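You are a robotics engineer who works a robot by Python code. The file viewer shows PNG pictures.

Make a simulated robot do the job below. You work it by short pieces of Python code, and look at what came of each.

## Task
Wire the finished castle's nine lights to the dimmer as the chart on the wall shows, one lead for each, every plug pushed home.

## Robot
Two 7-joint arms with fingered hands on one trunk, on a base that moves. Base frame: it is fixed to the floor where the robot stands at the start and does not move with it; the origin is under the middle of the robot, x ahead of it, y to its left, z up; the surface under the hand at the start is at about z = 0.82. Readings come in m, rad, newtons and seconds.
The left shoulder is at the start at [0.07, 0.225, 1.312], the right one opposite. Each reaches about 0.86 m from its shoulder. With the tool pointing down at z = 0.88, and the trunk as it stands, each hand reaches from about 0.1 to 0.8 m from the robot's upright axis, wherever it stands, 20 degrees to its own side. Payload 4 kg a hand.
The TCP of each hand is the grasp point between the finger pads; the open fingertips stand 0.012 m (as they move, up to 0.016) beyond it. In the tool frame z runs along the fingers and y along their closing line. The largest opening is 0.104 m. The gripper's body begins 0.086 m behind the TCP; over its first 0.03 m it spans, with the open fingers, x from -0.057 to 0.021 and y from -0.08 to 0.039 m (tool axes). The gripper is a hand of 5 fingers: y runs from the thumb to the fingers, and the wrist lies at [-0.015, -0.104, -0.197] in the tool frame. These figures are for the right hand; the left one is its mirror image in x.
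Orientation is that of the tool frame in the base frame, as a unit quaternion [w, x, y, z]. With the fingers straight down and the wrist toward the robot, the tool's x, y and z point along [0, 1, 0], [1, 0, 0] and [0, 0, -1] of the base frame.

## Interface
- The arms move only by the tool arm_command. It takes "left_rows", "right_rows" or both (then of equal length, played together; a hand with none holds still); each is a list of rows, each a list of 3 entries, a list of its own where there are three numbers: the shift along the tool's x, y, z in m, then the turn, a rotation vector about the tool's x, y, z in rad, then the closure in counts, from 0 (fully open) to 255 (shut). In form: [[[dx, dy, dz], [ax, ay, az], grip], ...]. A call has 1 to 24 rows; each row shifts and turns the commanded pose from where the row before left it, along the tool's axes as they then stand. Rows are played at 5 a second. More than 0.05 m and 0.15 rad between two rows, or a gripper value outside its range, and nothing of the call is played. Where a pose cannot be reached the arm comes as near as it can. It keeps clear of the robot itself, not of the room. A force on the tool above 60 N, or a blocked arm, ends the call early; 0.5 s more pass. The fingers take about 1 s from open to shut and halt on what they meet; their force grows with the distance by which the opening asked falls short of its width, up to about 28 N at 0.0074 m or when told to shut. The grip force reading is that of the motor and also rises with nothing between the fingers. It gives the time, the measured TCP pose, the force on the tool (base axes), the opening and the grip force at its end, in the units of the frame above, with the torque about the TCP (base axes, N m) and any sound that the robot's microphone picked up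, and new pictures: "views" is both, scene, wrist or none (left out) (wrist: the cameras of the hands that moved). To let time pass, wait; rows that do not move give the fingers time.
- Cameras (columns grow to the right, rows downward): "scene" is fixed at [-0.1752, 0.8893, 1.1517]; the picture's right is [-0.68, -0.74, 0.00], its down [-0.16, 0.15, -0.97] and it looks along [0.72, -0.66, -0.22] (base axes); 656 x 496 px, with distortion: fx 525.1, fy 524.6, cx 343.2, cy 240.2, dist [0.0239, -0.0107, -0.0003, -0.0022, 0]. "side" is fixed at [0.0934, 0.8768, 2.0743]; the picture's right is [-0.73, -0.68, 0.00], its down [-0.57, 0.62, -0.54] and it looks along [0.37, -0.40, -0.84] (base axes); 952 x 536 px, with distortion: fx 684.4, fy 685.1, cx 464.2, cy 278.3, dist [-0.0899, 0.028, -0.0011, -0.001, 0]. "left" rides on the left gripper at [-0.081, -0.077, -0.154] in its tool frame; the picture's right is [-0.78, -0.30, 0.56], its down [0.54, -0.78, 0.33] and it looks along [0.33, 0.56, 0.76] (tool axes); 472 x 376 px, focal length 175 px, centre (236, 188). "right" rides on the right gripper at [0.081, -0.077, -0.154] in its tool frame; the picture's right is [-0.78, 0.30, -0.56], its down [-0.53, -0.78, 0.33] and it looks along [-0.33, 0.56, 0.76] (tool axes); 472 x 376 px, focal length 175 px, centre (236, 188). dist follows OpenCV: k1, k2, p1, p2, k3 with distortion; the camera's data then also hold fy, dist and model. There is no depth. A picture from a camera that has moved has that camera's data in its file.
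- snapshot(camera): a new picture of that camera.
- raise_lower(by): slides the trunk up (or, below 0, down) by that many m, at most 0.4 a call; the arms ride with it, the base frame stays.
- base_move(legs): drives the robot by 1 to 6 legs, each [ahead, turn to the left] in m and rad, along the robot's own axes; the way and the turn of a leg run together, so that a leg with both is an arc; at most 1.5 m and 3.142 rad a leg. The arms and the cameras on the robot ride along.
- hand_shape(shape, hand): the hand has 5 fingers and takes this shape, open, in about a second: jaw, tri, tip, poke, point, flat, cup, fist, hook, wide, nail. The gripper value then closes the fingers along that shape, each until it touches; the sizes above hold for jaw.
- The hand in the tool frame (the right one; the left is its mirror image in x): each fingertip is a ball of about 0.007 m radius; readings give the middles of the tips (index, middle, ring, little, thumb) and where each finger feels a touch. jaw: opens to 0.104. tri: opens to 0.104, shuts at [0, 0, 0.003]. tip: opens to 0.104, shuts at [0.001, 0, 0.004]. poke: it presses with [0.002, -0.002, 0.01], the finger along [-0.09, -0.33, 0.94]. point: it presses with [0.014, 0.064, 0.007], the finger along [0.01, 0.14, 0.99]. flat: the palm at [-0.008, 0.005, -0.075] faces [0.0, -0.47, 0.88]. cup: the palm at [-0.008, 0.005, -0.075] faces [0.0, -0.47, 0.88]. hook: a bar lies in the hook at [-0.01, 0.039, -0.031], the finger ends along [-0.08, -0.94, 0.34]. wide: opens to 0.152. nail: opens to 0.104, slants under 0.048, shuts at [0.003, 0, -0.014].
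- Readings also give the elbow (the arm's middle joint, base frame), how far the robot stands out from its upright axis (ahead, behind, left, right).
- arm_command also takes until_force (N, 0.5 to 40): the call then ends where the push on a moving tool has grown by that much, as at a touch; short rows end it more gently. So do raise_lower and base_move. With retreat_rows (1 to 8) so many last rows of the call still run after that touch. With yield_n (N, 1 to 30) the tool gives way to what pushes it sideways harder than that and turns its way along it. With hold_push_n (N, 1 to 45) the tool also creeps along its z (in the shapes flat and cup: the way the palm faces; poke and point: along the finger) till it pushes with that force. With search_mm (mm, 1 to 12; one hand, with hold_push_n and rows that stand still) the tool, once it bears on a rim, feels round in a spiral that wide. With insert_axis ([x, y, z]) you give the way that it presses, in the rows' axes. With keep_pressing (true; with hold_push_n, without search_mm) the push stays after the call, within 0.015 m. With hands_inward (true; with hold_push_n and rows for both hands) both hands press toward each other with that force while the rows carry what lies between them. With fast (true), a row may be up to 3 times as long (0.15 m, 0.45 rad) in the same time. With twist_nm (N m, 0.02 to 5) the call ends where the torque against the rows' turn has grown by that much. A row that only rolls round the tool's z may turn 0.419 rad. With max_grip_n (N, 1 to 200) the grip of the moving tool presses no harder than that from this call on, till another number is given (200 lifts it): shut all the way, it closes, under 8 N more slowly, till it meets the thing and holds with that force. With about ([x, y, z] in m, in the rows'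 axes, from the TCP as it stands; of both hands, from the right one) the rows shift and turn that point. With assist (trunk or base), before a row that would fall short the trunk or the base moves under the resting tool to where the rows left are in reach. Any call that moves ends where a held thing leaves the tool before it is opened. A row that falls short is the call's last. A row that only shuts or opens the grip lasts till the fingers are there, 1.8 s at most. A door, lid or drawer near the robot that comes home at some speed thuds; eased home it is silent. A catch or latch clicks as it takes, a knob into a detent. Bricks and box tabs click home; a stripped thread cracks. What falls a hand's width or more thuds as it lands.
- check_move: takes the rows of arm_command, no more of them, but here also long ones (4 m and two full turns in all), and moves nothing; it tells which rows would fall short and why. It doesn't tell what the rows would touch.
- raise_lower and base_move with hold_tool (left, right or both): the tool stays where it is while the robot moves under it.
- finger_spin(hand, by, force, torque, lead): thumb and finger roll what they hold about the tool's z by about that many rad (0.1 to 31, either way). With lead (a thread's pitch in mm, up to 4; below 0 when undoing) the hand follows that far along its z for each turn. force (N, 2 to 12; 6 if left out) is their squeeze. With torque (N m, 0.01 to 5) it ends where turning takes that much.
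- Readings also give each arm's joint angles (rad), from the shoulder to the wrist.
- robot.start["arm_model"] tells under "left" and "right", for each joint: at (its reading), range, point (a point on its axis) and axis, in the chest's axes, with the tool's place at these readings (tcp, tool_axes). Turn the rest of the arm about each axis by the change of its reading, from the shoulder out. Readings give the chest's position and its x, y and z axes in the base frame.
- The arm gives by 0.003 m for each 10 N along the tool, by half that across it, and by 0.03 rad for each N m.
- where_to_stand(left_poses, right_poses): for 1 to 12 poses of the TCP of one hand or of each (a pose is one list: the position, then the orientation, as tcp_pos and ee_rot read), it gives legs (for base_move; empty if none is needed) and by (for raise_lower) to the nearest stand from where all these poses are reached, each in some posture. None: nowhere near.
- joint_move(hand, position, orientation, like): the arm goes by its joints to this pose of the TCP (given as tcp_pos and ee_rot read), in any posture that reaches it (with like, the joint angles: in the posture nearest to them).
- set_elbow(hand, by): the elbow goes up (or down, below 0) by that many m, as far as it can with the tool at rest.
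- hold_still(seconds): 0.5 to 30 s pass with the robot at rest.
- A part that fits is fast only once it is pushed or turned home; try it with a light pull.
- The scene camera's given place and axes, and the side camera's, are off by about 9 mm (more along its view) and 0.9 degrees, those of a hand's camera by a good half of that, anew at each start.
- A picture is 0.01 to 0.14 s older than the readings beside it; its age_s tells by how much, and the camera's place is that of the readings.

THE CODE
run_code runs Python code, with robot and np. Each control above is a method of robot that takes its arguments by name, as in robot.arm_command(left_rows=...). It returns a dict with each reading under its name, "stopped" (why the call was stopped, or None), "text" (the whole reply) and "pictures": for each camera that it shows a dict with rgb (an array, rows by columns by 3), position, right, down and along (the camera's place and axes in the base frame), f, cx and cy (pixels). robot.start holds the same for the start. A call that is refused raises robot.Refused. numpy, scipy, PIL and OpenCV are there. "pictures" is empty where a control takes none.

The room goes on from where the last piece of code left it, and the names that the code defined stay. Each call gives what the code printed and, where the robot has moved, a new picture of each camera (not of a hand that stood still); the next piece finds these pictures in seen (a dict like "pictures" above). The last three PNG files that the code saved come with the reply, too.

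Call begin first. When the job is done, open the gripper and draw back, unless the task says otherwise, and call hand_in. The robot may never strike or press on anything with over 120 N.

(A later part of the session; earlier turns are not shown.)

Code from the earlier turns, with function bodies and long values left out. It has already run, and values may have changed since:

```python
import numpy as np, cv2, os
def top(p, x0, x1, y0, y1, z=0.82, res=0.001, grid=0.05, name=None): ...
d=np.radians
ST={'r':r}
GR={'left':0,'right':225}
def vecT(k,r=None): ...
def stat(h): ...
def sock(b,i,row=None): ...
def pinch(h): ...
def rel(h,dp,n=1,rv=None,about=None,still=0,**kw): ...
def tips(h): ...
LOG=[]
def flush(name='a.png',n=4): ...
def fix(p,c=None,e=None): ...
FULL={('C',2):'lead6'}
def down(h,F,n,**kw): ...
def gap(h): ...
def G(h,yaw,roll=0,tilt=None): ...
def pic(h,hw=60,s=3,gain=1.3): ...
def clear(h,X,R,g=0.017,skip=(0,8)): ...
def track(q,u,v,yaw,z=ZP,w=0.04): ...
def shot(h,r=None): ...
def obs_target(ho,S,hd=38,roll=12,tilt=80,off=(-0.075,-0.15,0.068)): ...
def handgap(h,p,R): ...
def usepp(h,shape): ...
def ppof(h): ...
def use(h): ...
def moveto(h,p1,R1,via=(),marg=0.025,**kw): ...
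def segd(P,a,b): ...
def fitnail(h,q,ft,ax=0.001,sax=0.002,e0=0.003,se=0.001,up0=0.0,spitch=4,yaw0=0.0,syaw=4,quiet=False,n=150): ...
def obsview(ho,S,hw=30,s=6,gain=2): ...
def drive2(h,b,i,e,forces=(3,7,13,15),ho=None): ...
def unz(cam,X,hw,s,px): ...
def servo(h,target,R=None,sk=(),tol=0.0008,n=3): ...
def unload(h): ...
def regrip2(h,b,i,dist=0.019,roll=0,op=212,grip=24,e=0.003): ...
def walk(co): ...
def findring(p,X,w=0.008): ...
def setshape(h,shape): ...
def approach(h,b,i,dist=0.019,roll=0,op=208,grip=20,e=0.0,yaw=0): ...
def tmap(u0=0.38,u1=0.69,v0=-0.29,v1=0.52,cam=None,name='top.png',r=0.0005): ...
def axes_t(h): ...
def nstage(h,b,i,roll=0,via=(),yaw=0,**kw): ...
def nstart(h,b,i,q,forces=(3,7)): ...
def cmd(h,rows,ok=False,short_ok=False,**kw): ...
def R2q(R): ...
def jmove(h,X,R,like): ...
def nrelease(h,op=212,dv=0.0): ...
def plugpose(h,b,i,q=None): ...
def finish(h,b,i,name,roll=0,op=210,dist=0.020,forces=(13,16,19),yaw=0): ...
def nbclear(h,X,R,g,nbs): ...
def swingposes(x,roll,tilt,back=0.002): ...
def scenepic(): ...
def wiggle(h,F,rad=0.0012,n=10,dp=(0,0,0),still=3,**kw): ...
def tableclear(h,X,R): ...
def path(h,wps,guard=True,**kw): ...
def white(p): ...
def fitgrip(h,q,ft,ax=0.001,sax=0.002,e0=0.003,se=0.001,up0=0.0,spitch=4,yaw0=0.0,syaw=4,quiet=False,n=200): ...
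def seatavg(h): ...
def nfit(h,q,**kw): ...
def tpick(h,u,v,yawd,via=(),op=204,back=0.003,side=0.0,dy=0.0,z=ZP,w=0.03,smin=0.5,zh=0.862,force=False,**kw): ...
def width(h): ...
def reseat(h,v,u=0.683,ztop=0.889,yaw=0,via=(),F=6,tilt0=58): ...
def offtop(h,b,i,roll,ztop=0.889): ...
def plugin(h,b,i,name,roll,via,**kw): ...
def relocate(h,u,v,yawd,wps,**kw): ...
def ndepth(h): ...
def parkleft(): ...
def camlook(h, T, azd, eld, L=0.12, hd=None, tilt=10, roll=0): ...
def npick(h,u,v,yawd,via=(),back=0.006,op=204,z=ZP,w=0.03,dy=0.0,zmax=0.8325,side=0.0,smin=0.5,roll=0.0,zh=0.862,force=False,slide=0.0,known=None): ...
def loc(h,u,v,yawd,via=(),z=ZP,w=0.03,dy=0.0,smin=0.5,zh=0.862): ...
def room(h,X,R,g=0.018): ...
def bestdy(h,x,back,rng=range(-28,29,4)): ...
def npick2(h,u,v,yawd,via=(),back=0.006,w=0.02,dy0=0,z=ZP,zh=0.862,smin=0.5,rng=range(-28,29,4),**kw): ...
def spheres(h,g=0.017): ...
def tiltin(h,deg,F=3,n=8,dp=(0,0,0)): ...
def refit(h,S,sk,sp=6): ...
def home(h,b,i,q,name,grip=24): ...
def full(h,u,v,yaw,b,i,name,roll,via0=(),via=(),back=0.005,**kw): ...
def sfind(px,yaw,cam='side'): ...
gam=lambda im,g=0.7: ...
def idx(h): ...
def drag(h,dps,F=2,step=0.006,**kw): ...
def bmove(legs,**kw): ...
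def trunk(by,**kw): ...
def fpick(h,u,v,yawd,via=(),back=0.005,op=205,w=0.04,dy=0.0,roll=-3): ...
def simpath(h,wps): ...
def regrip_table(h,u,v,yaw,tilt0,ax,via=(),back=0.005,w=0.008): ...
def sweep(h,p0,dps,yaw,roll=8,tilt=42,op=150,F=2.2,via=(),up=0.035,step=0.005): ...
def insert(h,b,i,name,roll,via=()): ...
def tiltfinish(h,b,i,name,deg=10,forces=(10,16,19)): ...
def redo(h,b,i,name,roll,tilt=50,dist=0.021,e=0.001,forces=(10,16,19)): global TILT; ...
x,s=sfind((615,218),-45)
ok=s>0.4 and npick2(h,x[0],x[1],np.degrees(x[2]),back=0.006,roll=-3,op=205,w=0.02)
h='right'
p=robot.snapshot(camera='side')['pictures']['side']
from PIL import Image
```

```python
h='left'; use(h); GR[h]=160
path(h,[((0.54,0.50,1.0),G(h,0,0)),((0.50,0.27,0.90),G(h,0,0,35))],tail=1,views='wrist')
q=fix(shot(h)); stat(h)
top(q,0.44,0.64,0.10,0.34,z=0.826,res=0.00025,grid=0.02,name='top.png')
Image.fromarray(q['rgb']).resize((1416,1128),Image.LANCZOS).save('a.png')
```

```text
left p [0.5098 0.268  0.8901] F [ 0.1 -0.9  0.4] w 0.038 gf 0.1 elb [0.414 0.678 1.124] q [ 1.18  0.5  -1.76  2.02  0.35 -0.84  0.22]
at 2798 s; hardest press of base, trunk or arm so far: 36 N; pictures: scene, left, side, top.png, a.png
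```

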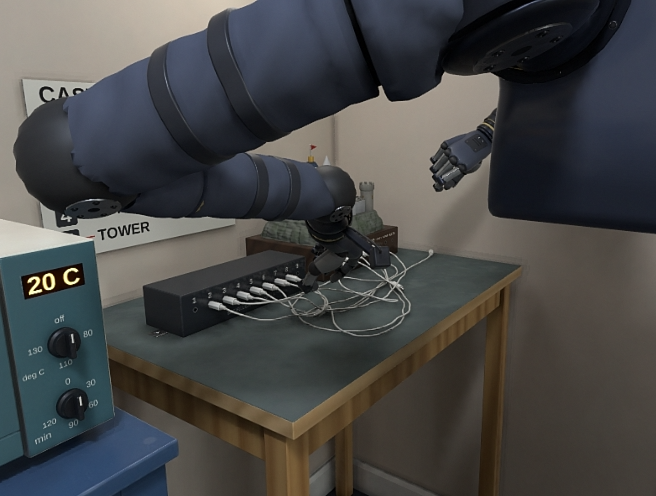

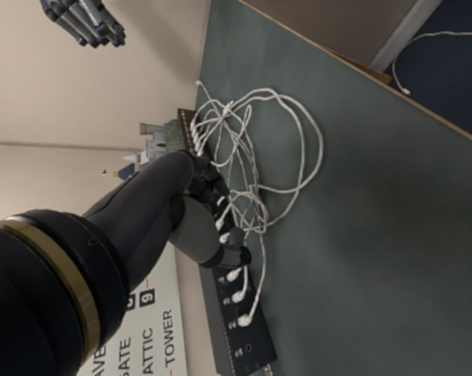

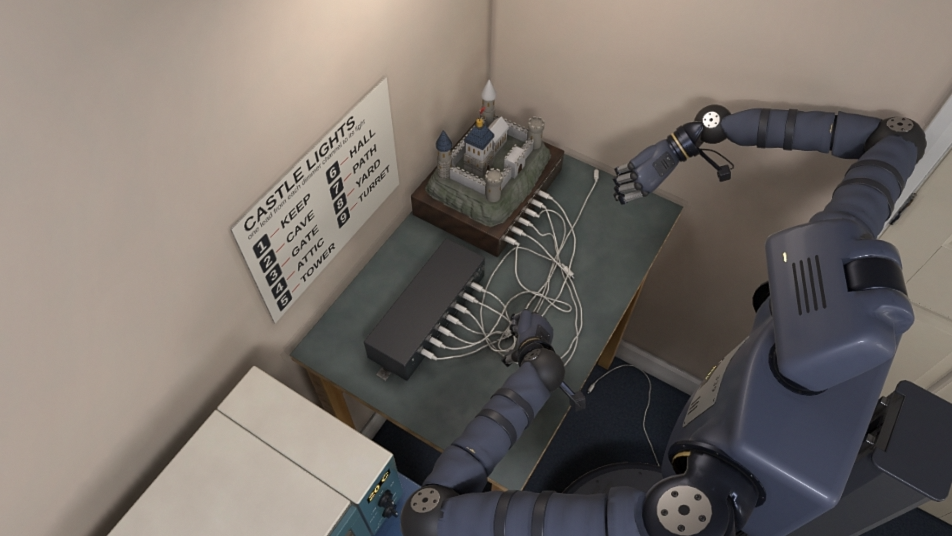

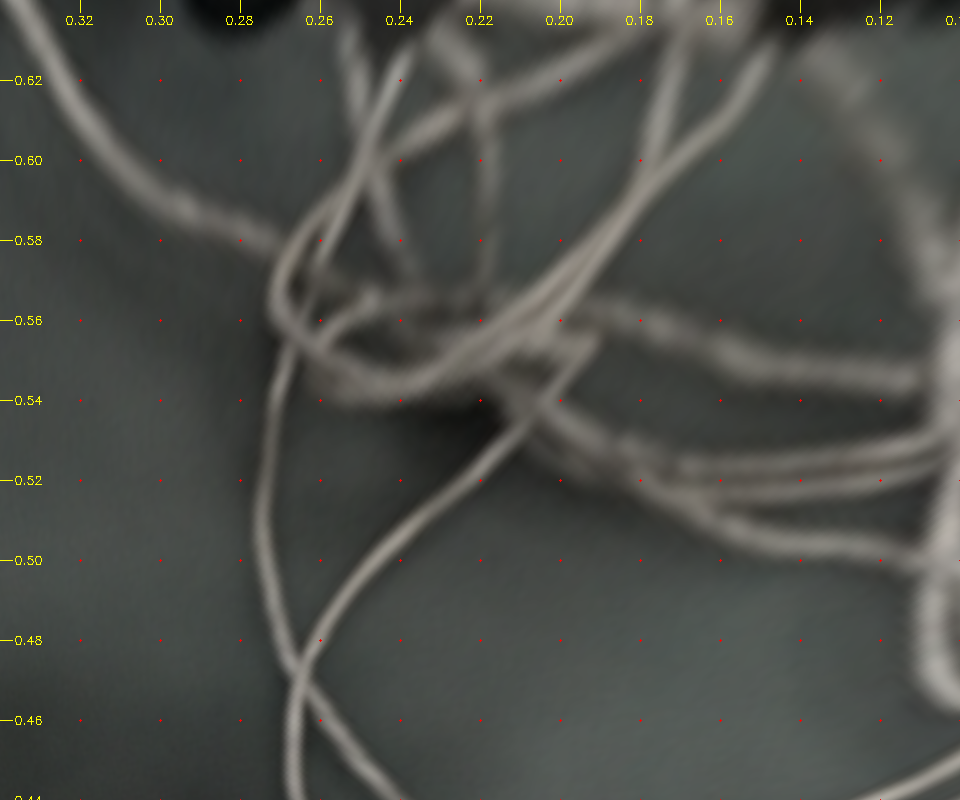

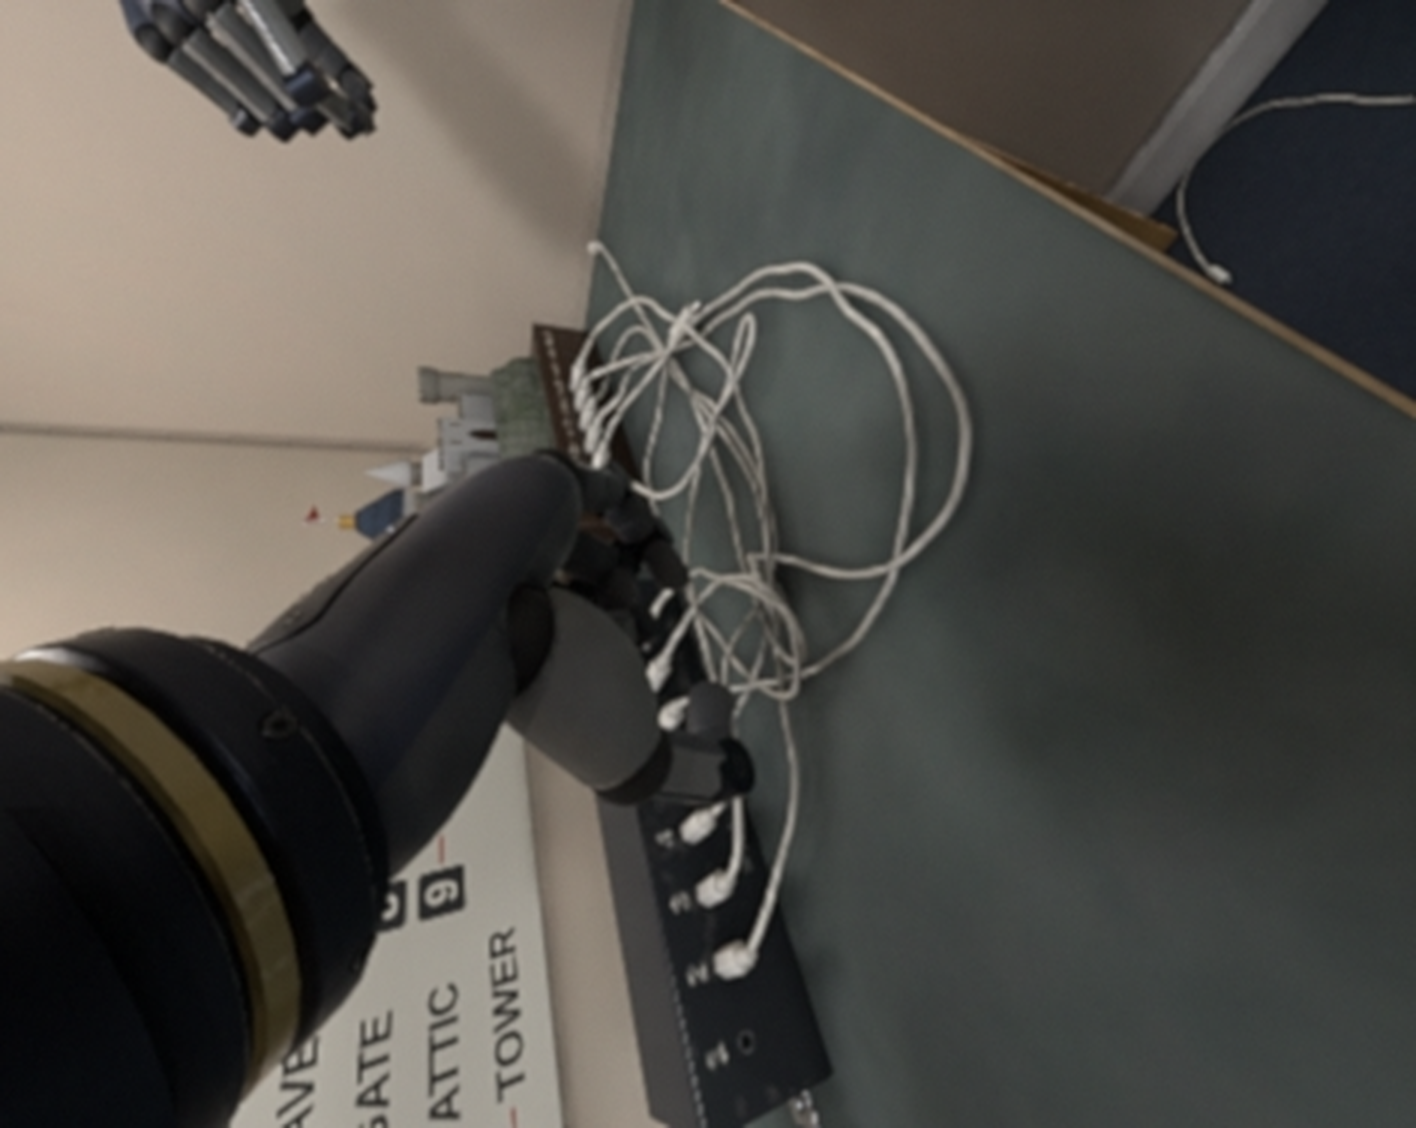

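```python
h='left'; use(h); GR[h]=200; TILT=d(42)
R=G(h,-25,-3); X=np.array([0.512,0.234,0])
path(h,[(X+[0,0,0.86],R),(X+[0,0,0.84],R,0.008)],tail=1,views='wrist'); pic(h,40,5,1.5)
path(h,[(X+[0,0,0.822],R,0.003)],until_force=3,ok=True); down(h,3,3,views='wrist'); print(pinch(h)); tips(h); pic(h,30,6,1.5)
GR[h]=255; down(h,3,5,max_grip_n=8); tips(h)
rel(h,(0,-0.005,0.02),n=3,still=1,ok=True,views='wrist'); tips(h); pic(h,40,5,1.5); stat(h); flush()
```

```text
STOPPED left stopped in row 6 (left hand): the force on the tool changed by as much as was asked; the commanded pose now lies on the row's line, as far along as the tool got
[0.5133 0.2344 0.8292]
  tips [-0.0032  0.0176 -0.014  -0.0016 -0.0185 -0.0152] w 0.0223 gf 0.0 touch None F [1.1 1.2 2.7]
  tips [-0.0054  0.0023 -0.0144 -0.0024 -0.0104 -0.0151] w 0.0 gf 7.2 touch None F [0.  1.2 2.2]
  tips [-0.0046  0.0031 -0.0129 -0.0024 -0.0104 -0.0151] w 0.0 gf 7.7 touch None F [0.5 0.4 0. ]
left p [0.523  0.2218 0.8392] F [0.5 0.4 0. ] w 0.0 gf 7.7 elb [0.428 0.653 1.126] q [ 1.22  0.42 -1.94  1.72  0.37 -0.25 -0.07]
at 2813 s; hardest press of base, trunk or arm so far: 36 N; pictures: scene, left, side, a.png
```

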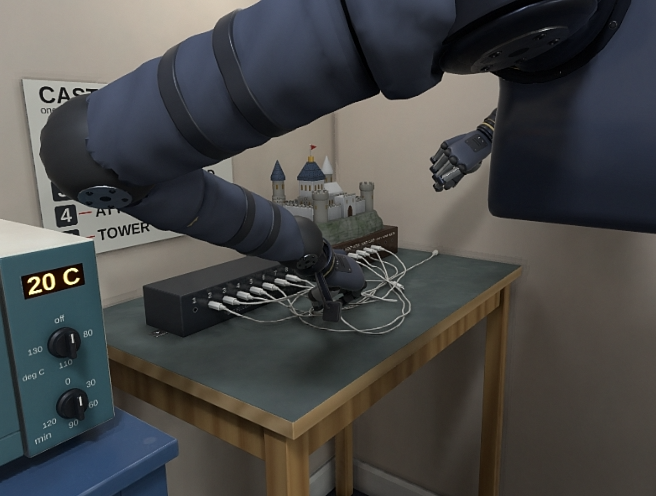

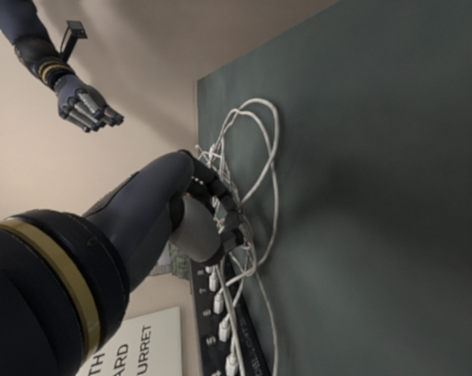

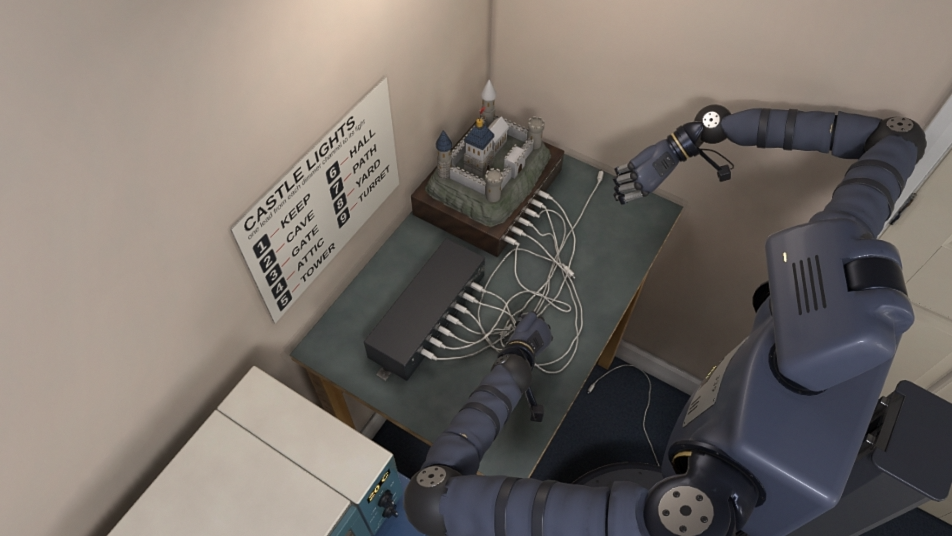

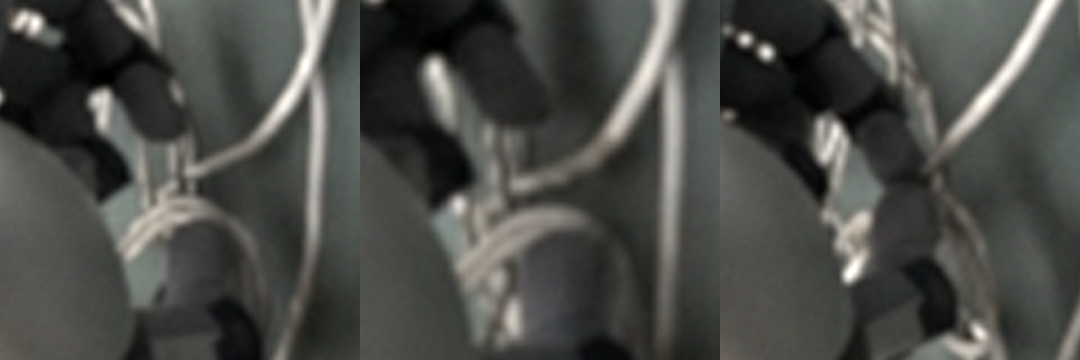

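```python
h='left'; use(h); GR[h]=160
rel(h,(0,0,0.02),n=1,still=1)
sweep(h,(0.502,0.259),[(-0.017,-0.06,0),(-0.03,-0.06,0)],0,roll=10,tilt=42,op=160)
path(h,[((0.47,0.33,0.96),G(h,0,0))],tail=1)
tmap(0.36,0.69,-0.30,0.46,r=0.0005); flush()
```

```text
thumb at [0.5001 0.3124 0.8391] room (0.139, 'dimmer', 7)
STOPPED left stopped in row 5 (left hand): the force on the tool changed by as much as was asked; the commanded pose now lies on the row's line, as far along as the tool got
  index [0.5003 0.2568 0.8281]
  tips [-0.001   0.0256 -0.0134 -0.002  -0.0287 -0.0152] w 0.04 gf 0.1 touch None F [-0.5  1.2  1.3]
Traceback (most recent call last):
  File "code219", line 7, in sweep
    drag(h,dps,F=F,step=step,views='wrist'); print('  index',idx(h)); pic(h,70,3)
    ~~~~^^^^^^^^^^^^^^^^^^^^^^^^^^^^^^^^^^^
  File "code183", line 6, in drag
    return cmd(h,rows+[[[0,0,0],[0,0,0],GR[h]]],hold_push_n=F,insert_axis=(R.T@[0,0,-1.]).tolist(),ok=True,**kw)
  File "code129", line 2, in cmd
    r=_cmd0(h,rows,ok=ok,**kw)
  File "code10", line 5, in cmd
    r=robot.arm_command(**{h+'_rows':rows},**kw); ST['r']=r
Refused: the rows must be a list of 1 to 24 entries
at 2826 s; hardest press of base, trunk or arm so far: 36 N; pictures: scene, left, side
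```

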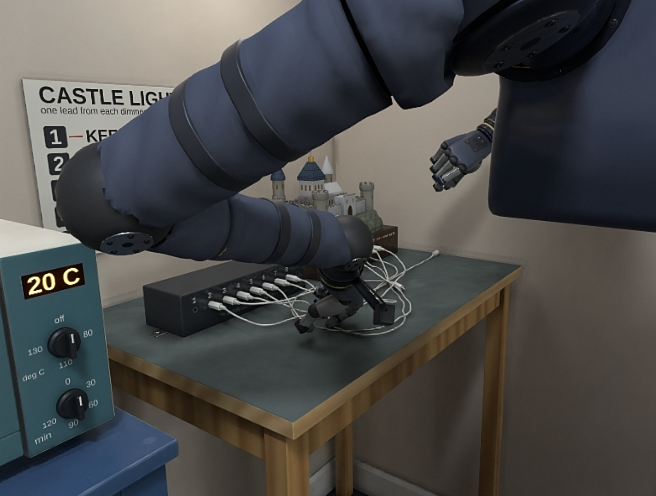

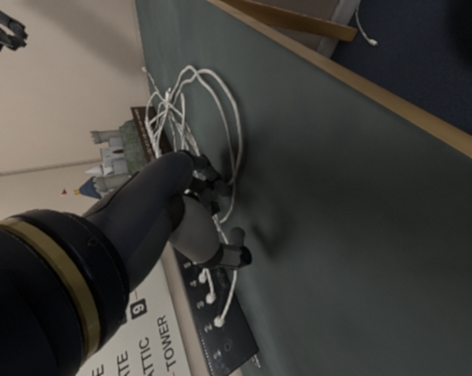

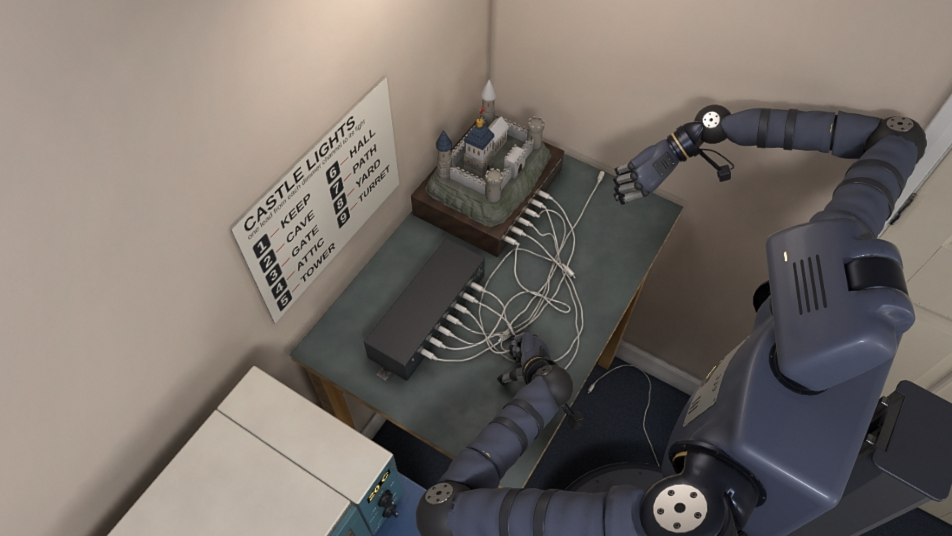

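```python
drag(h,[(-0.017,-0.06,0),(-0.03,-0.06,0)],F=2.2,step=0.007,views='wrist'); print(idx(h)); pic(h,70,3)
rel(h,(0,0,0.035),n=2,still=0,ok=True)
path(h,[((0.47,0.33,0.96),G(h,0,0))],tail=1)
tmap(0.36,0.69,-0.30,0.46,r=0.0005); flush()
```

```text
[0.4547 0.1365 0.828 ]
at 2840 s; hardest press of base, trunk or arm so far: 36 N; pictures: scene, left, side, top.png, a.png
```

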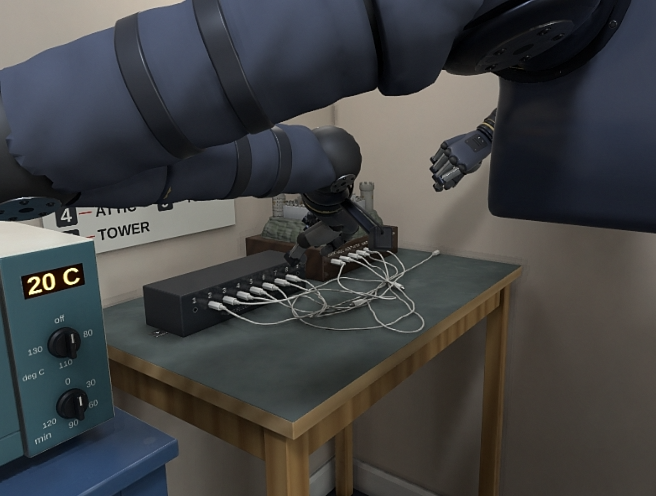

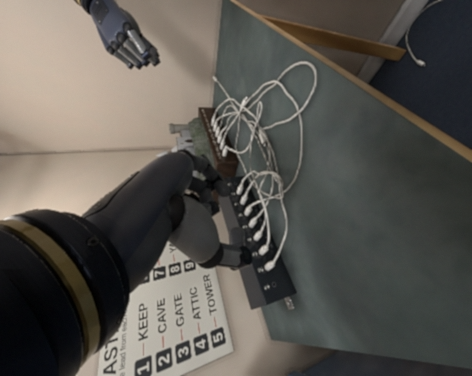

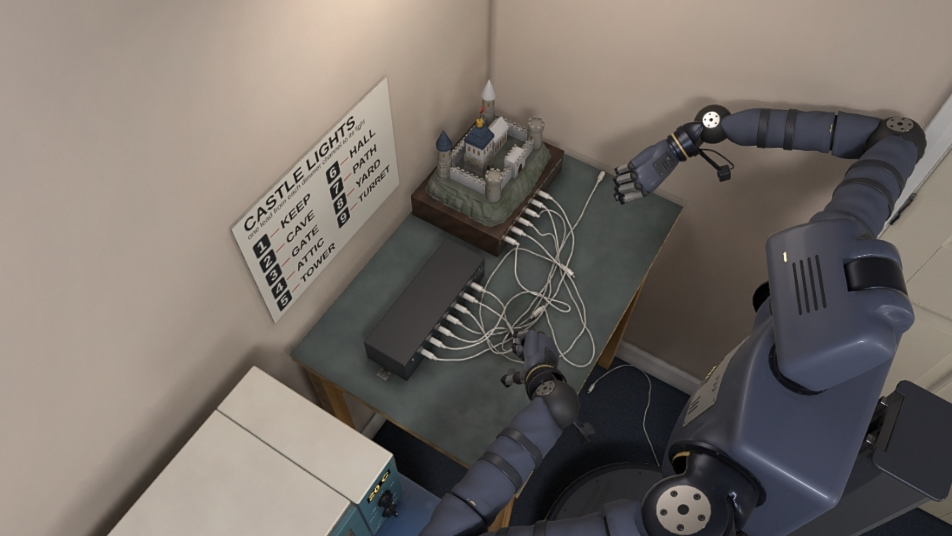

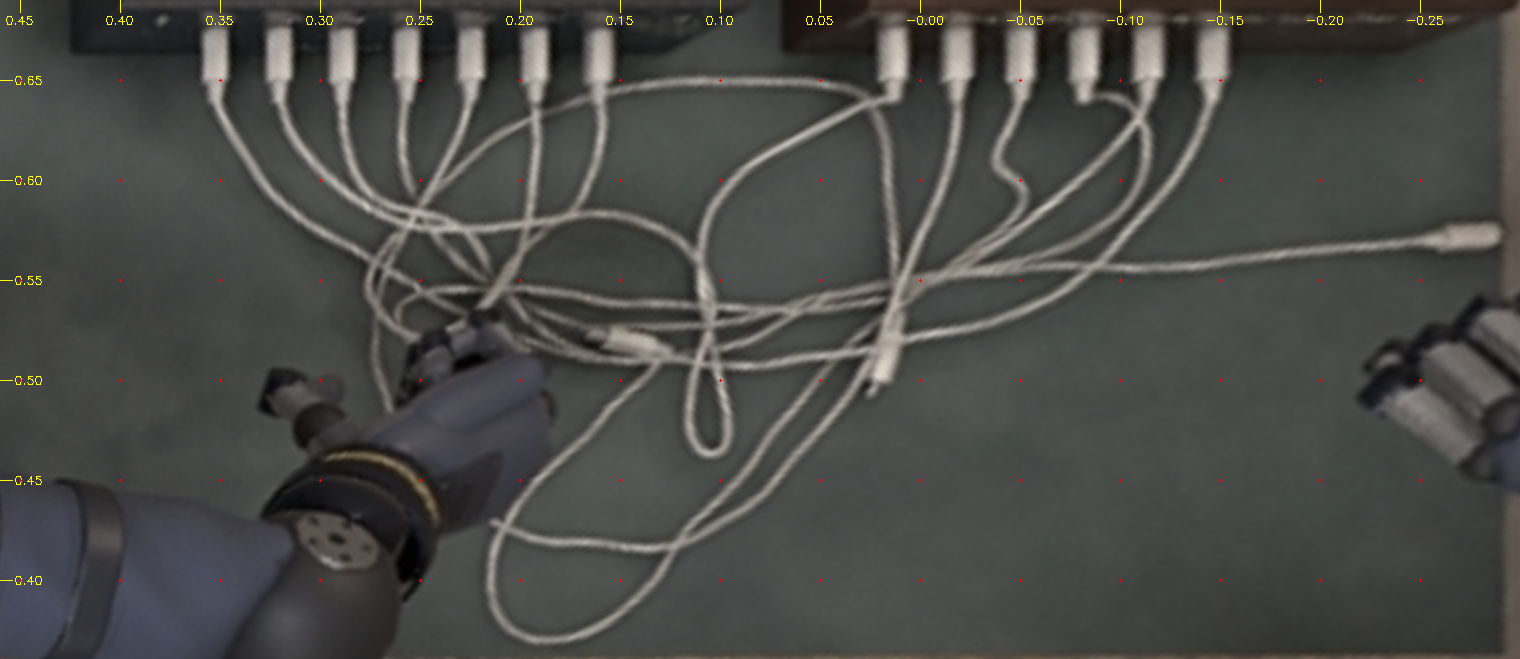

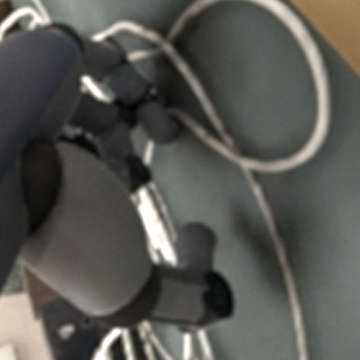

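```python
sweep(h,(0.478,0.137),[(-0.008,0.08,0),(-0.005,0.08,0)],0,roll=10,tilt=42,op=160,step=0.0075)
path(h,[((0.47,0.48,0.98),G(h,0,0))],tail=1)
tmap(0.34,0.69,-0.30,0.46,r=0.0005); flush()
```

```text
thumb at [0.4761 0.1904 0.8391] room (0.163, 'dimmer', 7)
STOPPED left stopped in row 4 (left hand): the force on the tool changed by as much as was asked; the commanded pose now lies on the row's line, as far along as the tool got
  index [0.4792 0.1347 0.8266]
  tips [-0.001   0.0256 -0.0134 -0.002  -0.0287 -0.0152] w 0.0403 gf 0.1 touch None F [0.5 0.9 0.4]
  index [0.4662 0.2947 0.8278]
at 2861 s; hardest press of base, trunk or arm so far: 36 N; pictures: scene, left, side, top.png, a.png
```

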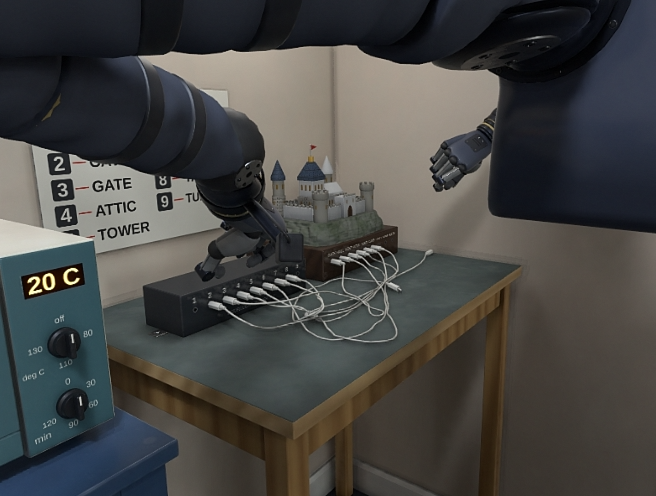

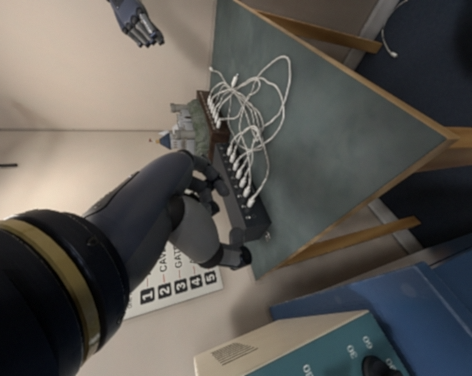

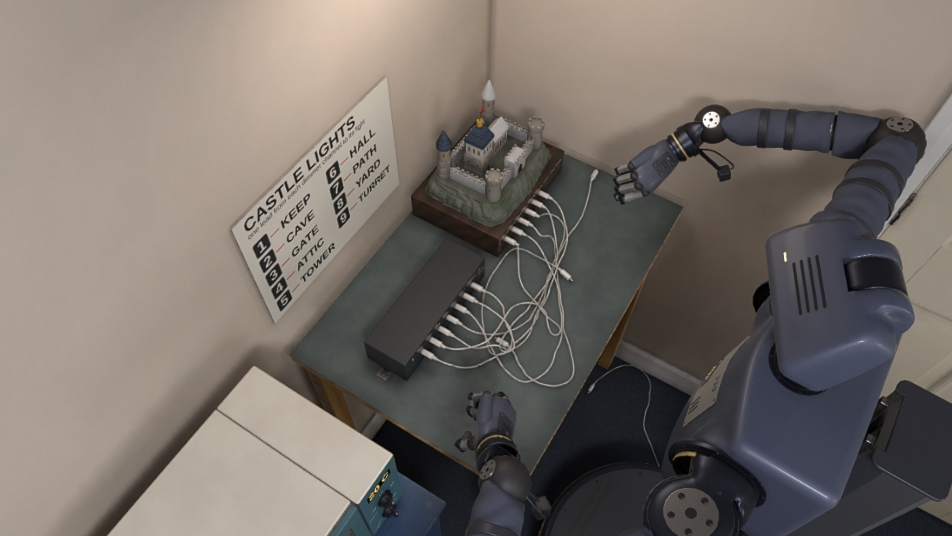

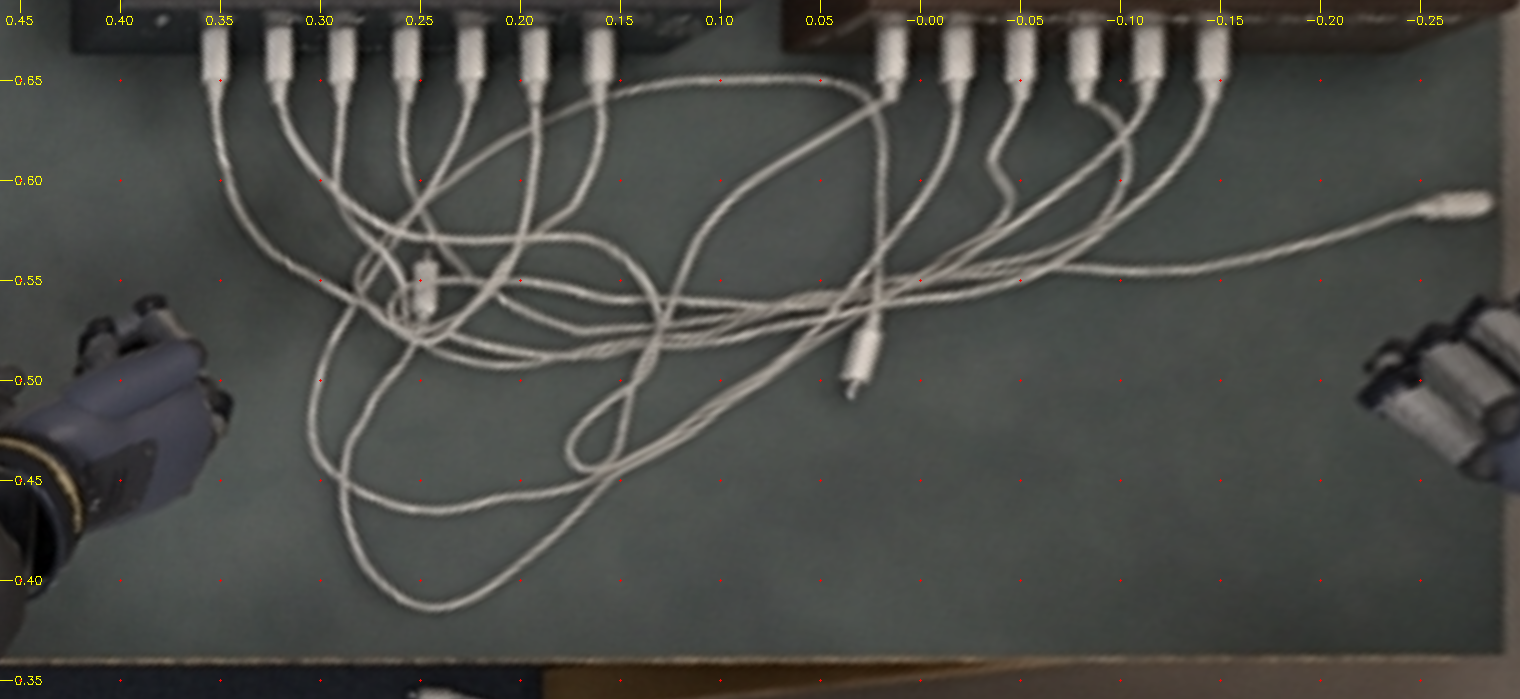

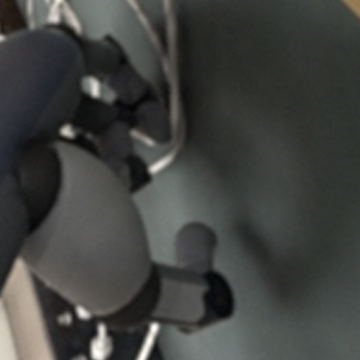

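```python
sweep(h,(0.489,0.292),[(-0.03,-0.06,0),(-0.012,-0.085,0)],0,roll=10,tilt=42,op=160,step=0.0075,via=[((0.47,0.36,0.90),None)])
path(h,[((0.47,0.42,0.96),G(h,0,0))],tail=1)
tmap(0.34,0.69,-0.30,0.46,r=0.0005); flush()
```

```text
thumb at [0.4872 0.3468 0.8388] room (0.1519, 'dimmer', 7)
STOPPED left stopped in row 5 (left hand): the force on the tool changed by as much as was asked; the commanded pose now lies on the row's line, as far along as the tool got
  index [0.486  0.2923 0.8298]
  tips [-0.0007  0.0255 -0.0146 -0.002  -0.0287 -0.0152] w 0.0399 gf 0.0 touch None F [-0.1  0.5  0.8]
  index [0.4437 0.1475 0.8291]
at 2883 s; hardest press of base, trunk or arm so far: 36 N; pictures: scene, left, side, top.png, a.png
```

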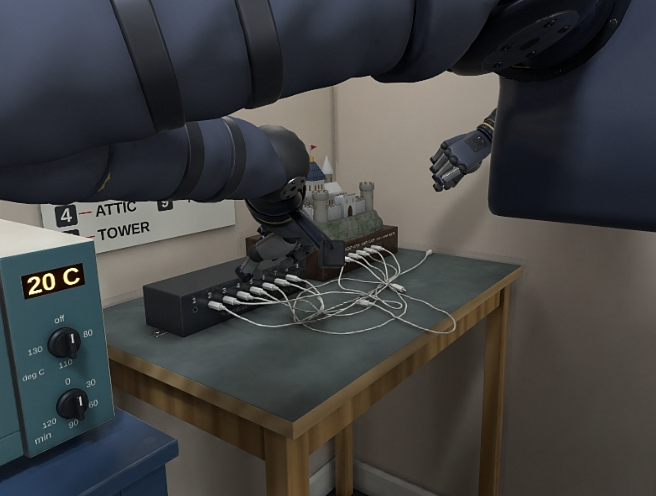

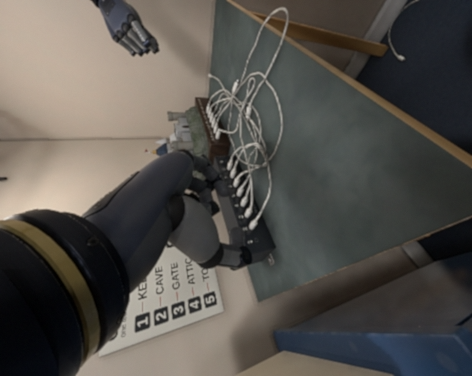

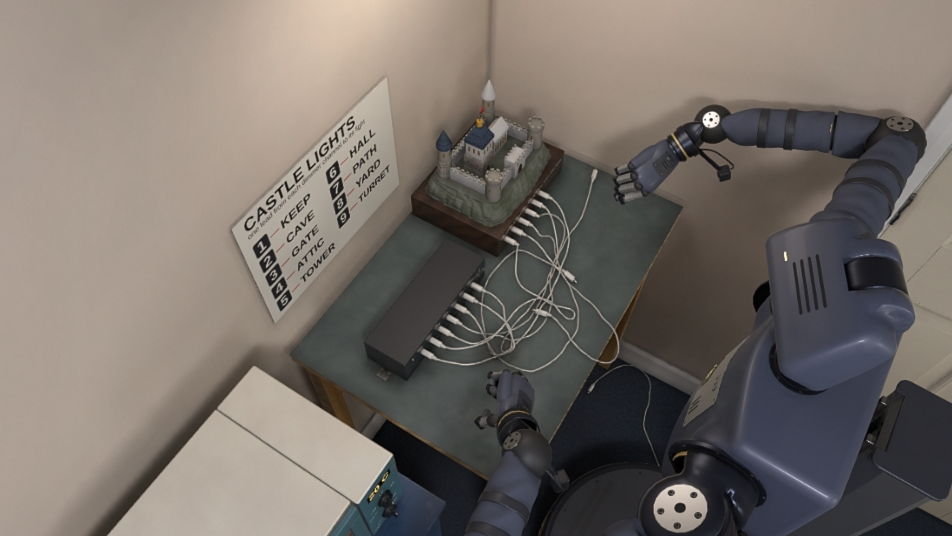

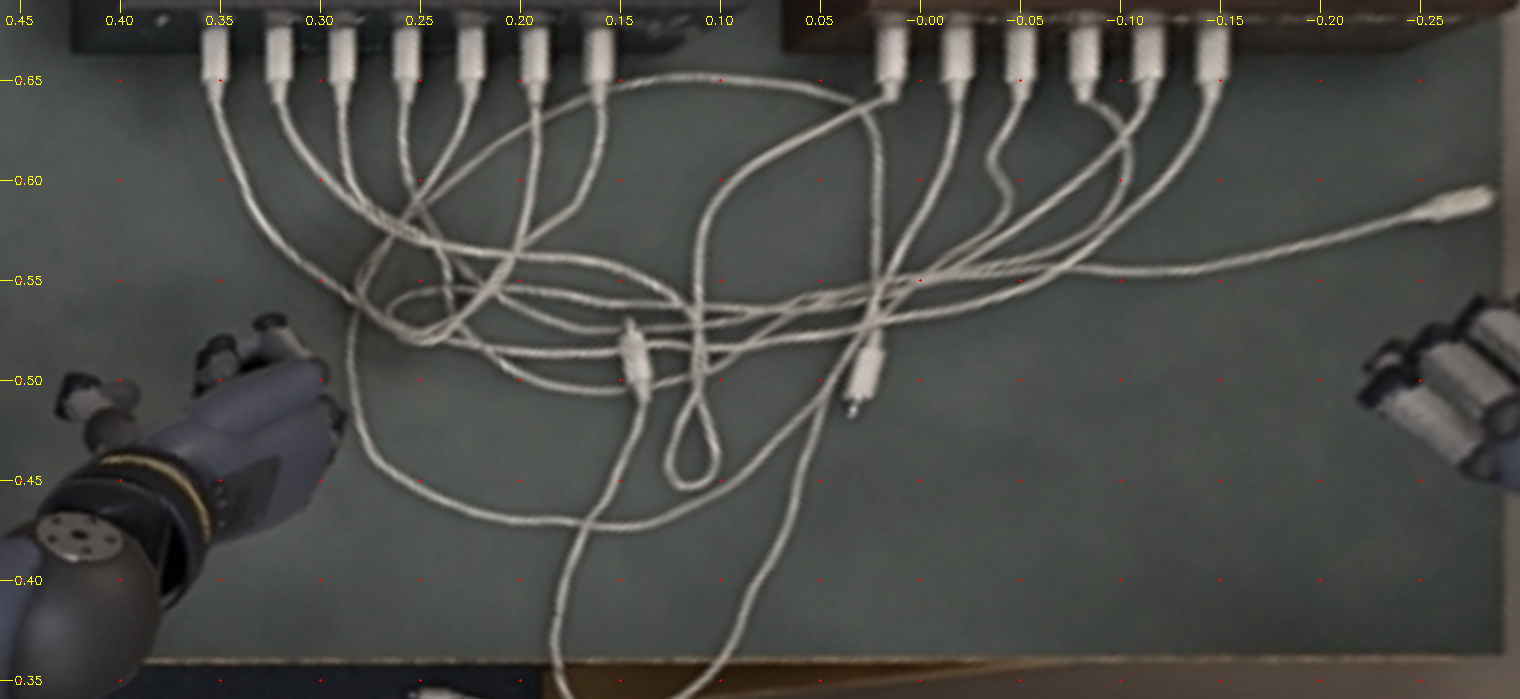

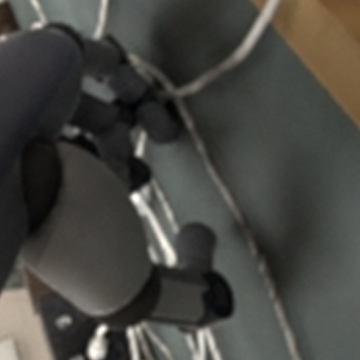

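```python
R=G(h,0,10,42)
def sweep2(h,p0,dpss,yaw,roll=10,tilt=42,op=160,F=2.2,via=(),up=0.035,step=0.0075):
    use(h); GR[h]=op; R=G(h,yaw,roll,tilt)
    path(h,list(via)+[((p0[0],p0[1],0.875),R)],tail=1)
    off=idx(h)-pinch(h); X=np.array([p0[0],p0[1],0.828])-off
    path(h,[(X+[0,0,0.012],R,0.012)]); path(h,[(X-[0,0,0.006],R,0.003)],until_force=2.5,ok=True); print('  index',idx(h))
    for dps in dpss:
        drag(h,dps,F=F,step=step,views='wrist'); print('  index',idx(h)); tips(h); pic(h,70,3)
    if up: rel(h,(0,0,up),n=3,still=0,ok=True)
sweep2(h,(0.398,0.145),[[(0,0.165,0)],[(0.0,0.095,0)]],0,via=[((0.42,0.25,0.91),None)])
path(h,[((0.47,0.52,0.98),G(h,0,0))],tail=1)
tmap(0.34,0.69,-0.30,0.52,r=0.0005); flush()
```

```text
STOPPED left stopped in row 5 (left hand): the force on the tool changed by as much as was asked; the commanded pose now lies on the row's line, as far along as the tool got
  index [0.3976 0.1444 0.8285]
  index [0.397  0.3103 0.828 ]
  tips [-0.0007  0.0255 -0.0146 -0.002  -0.0287 -0.0152] w 0.0402 gf 0.0 touch [[-0.0035, 0.0285, -0.0074], None, None, None, None] F [-0.7  0.   1.5]
  index [0.3972 0.4006 0.829 ]
  tips [-0.0012  0.0285 -0.014  -0.002  -0.0287 -0.0152] w 0.0413 gf 0.1 touch [[-0.005, 0.0243, -0.0055], None, None, None, None] F [ 0.5 -4.5  4. ]
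at 2909 s; hardest press of base, trunk or arm so far: 36 N; pictures: scene, left, side, top.png, a.png
```

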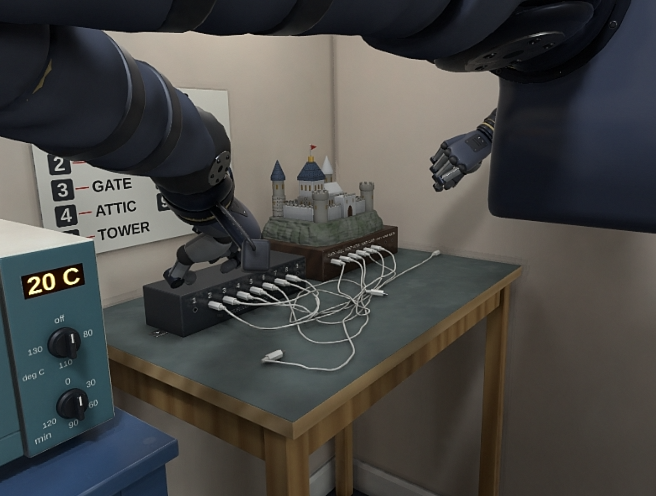

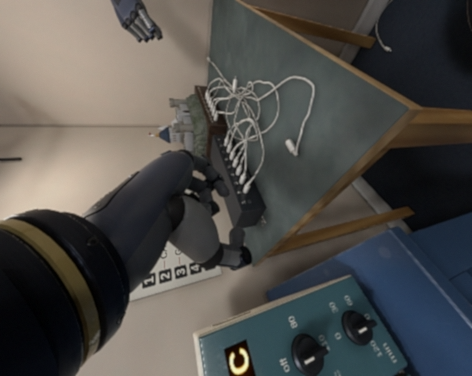

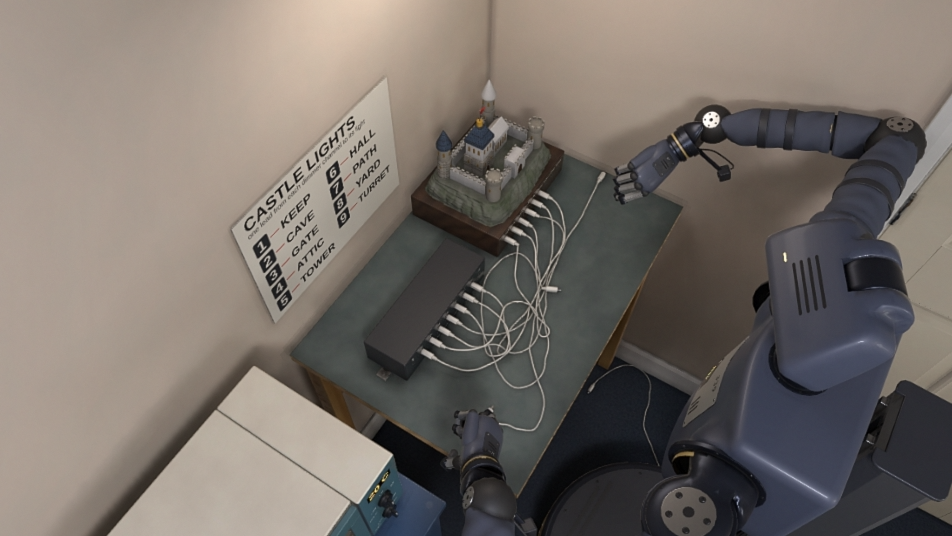

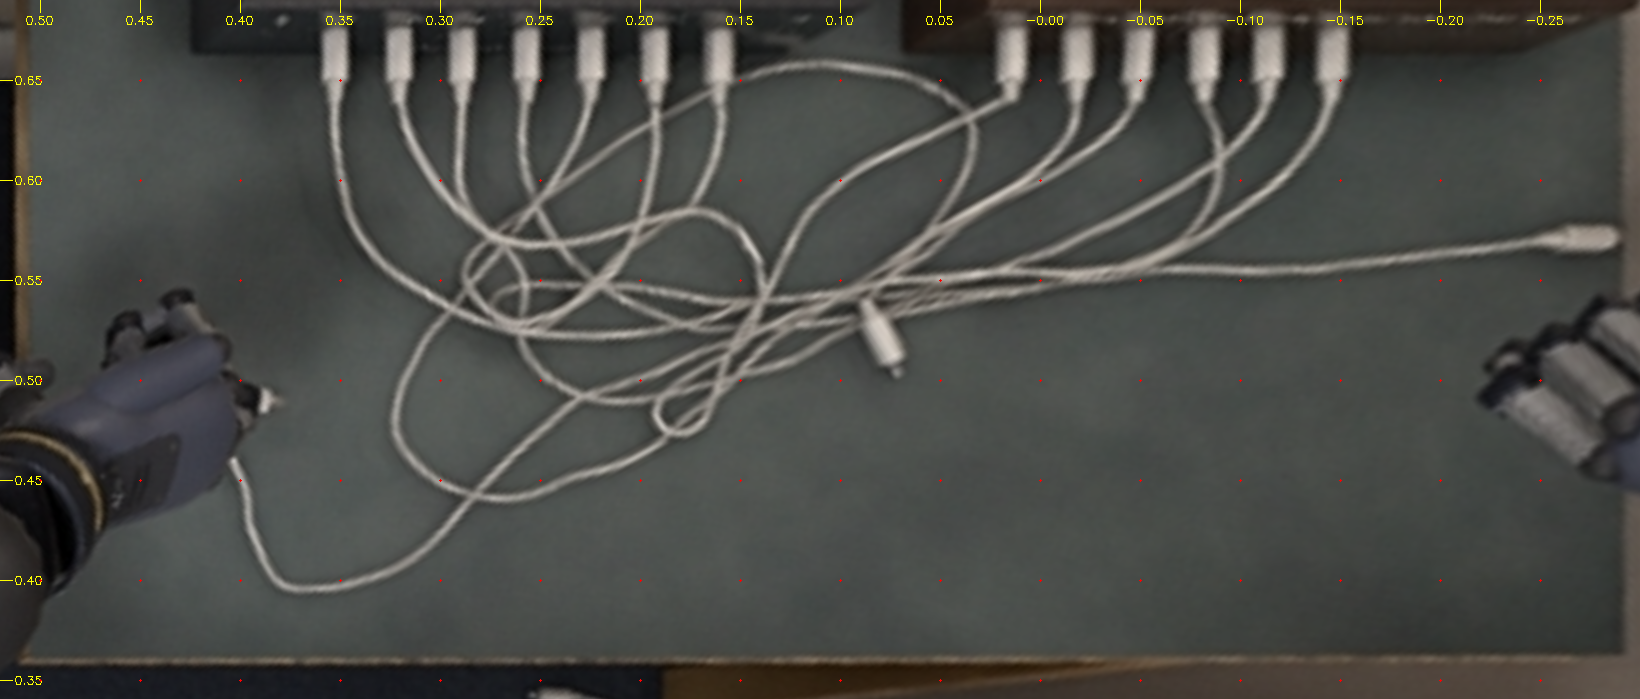

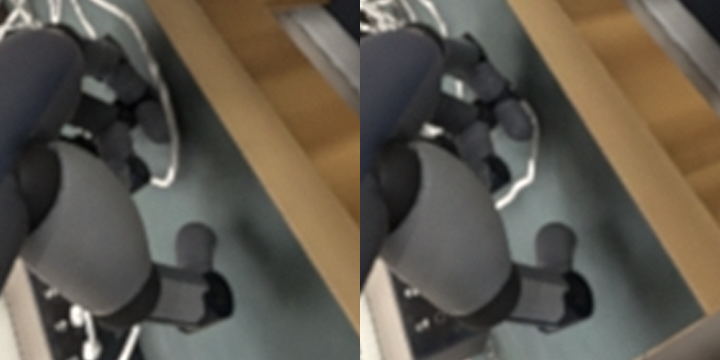

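```python
path(h,[((0.50,0.45,0.90),G(h,20,0,38))],tail=1,views='wrist'); q=fix(shot(h))
x,s=track(q,0.485,0.397,d(-70),w=0.02); print(x[:2],np.degrees(x[2]),s)
top(q,0.40,0.56,0.32,0.48,z=0.826,res=0.00025,grid=0.02,name='top.png'); flush()
```

```text
[0.4904 0.398 ] -98.0014714358821 0.7296951290936607
at 2916 s; hardest press of base, trunk or arm so far: 36 N; pictures: scene, left, side, top.png
```

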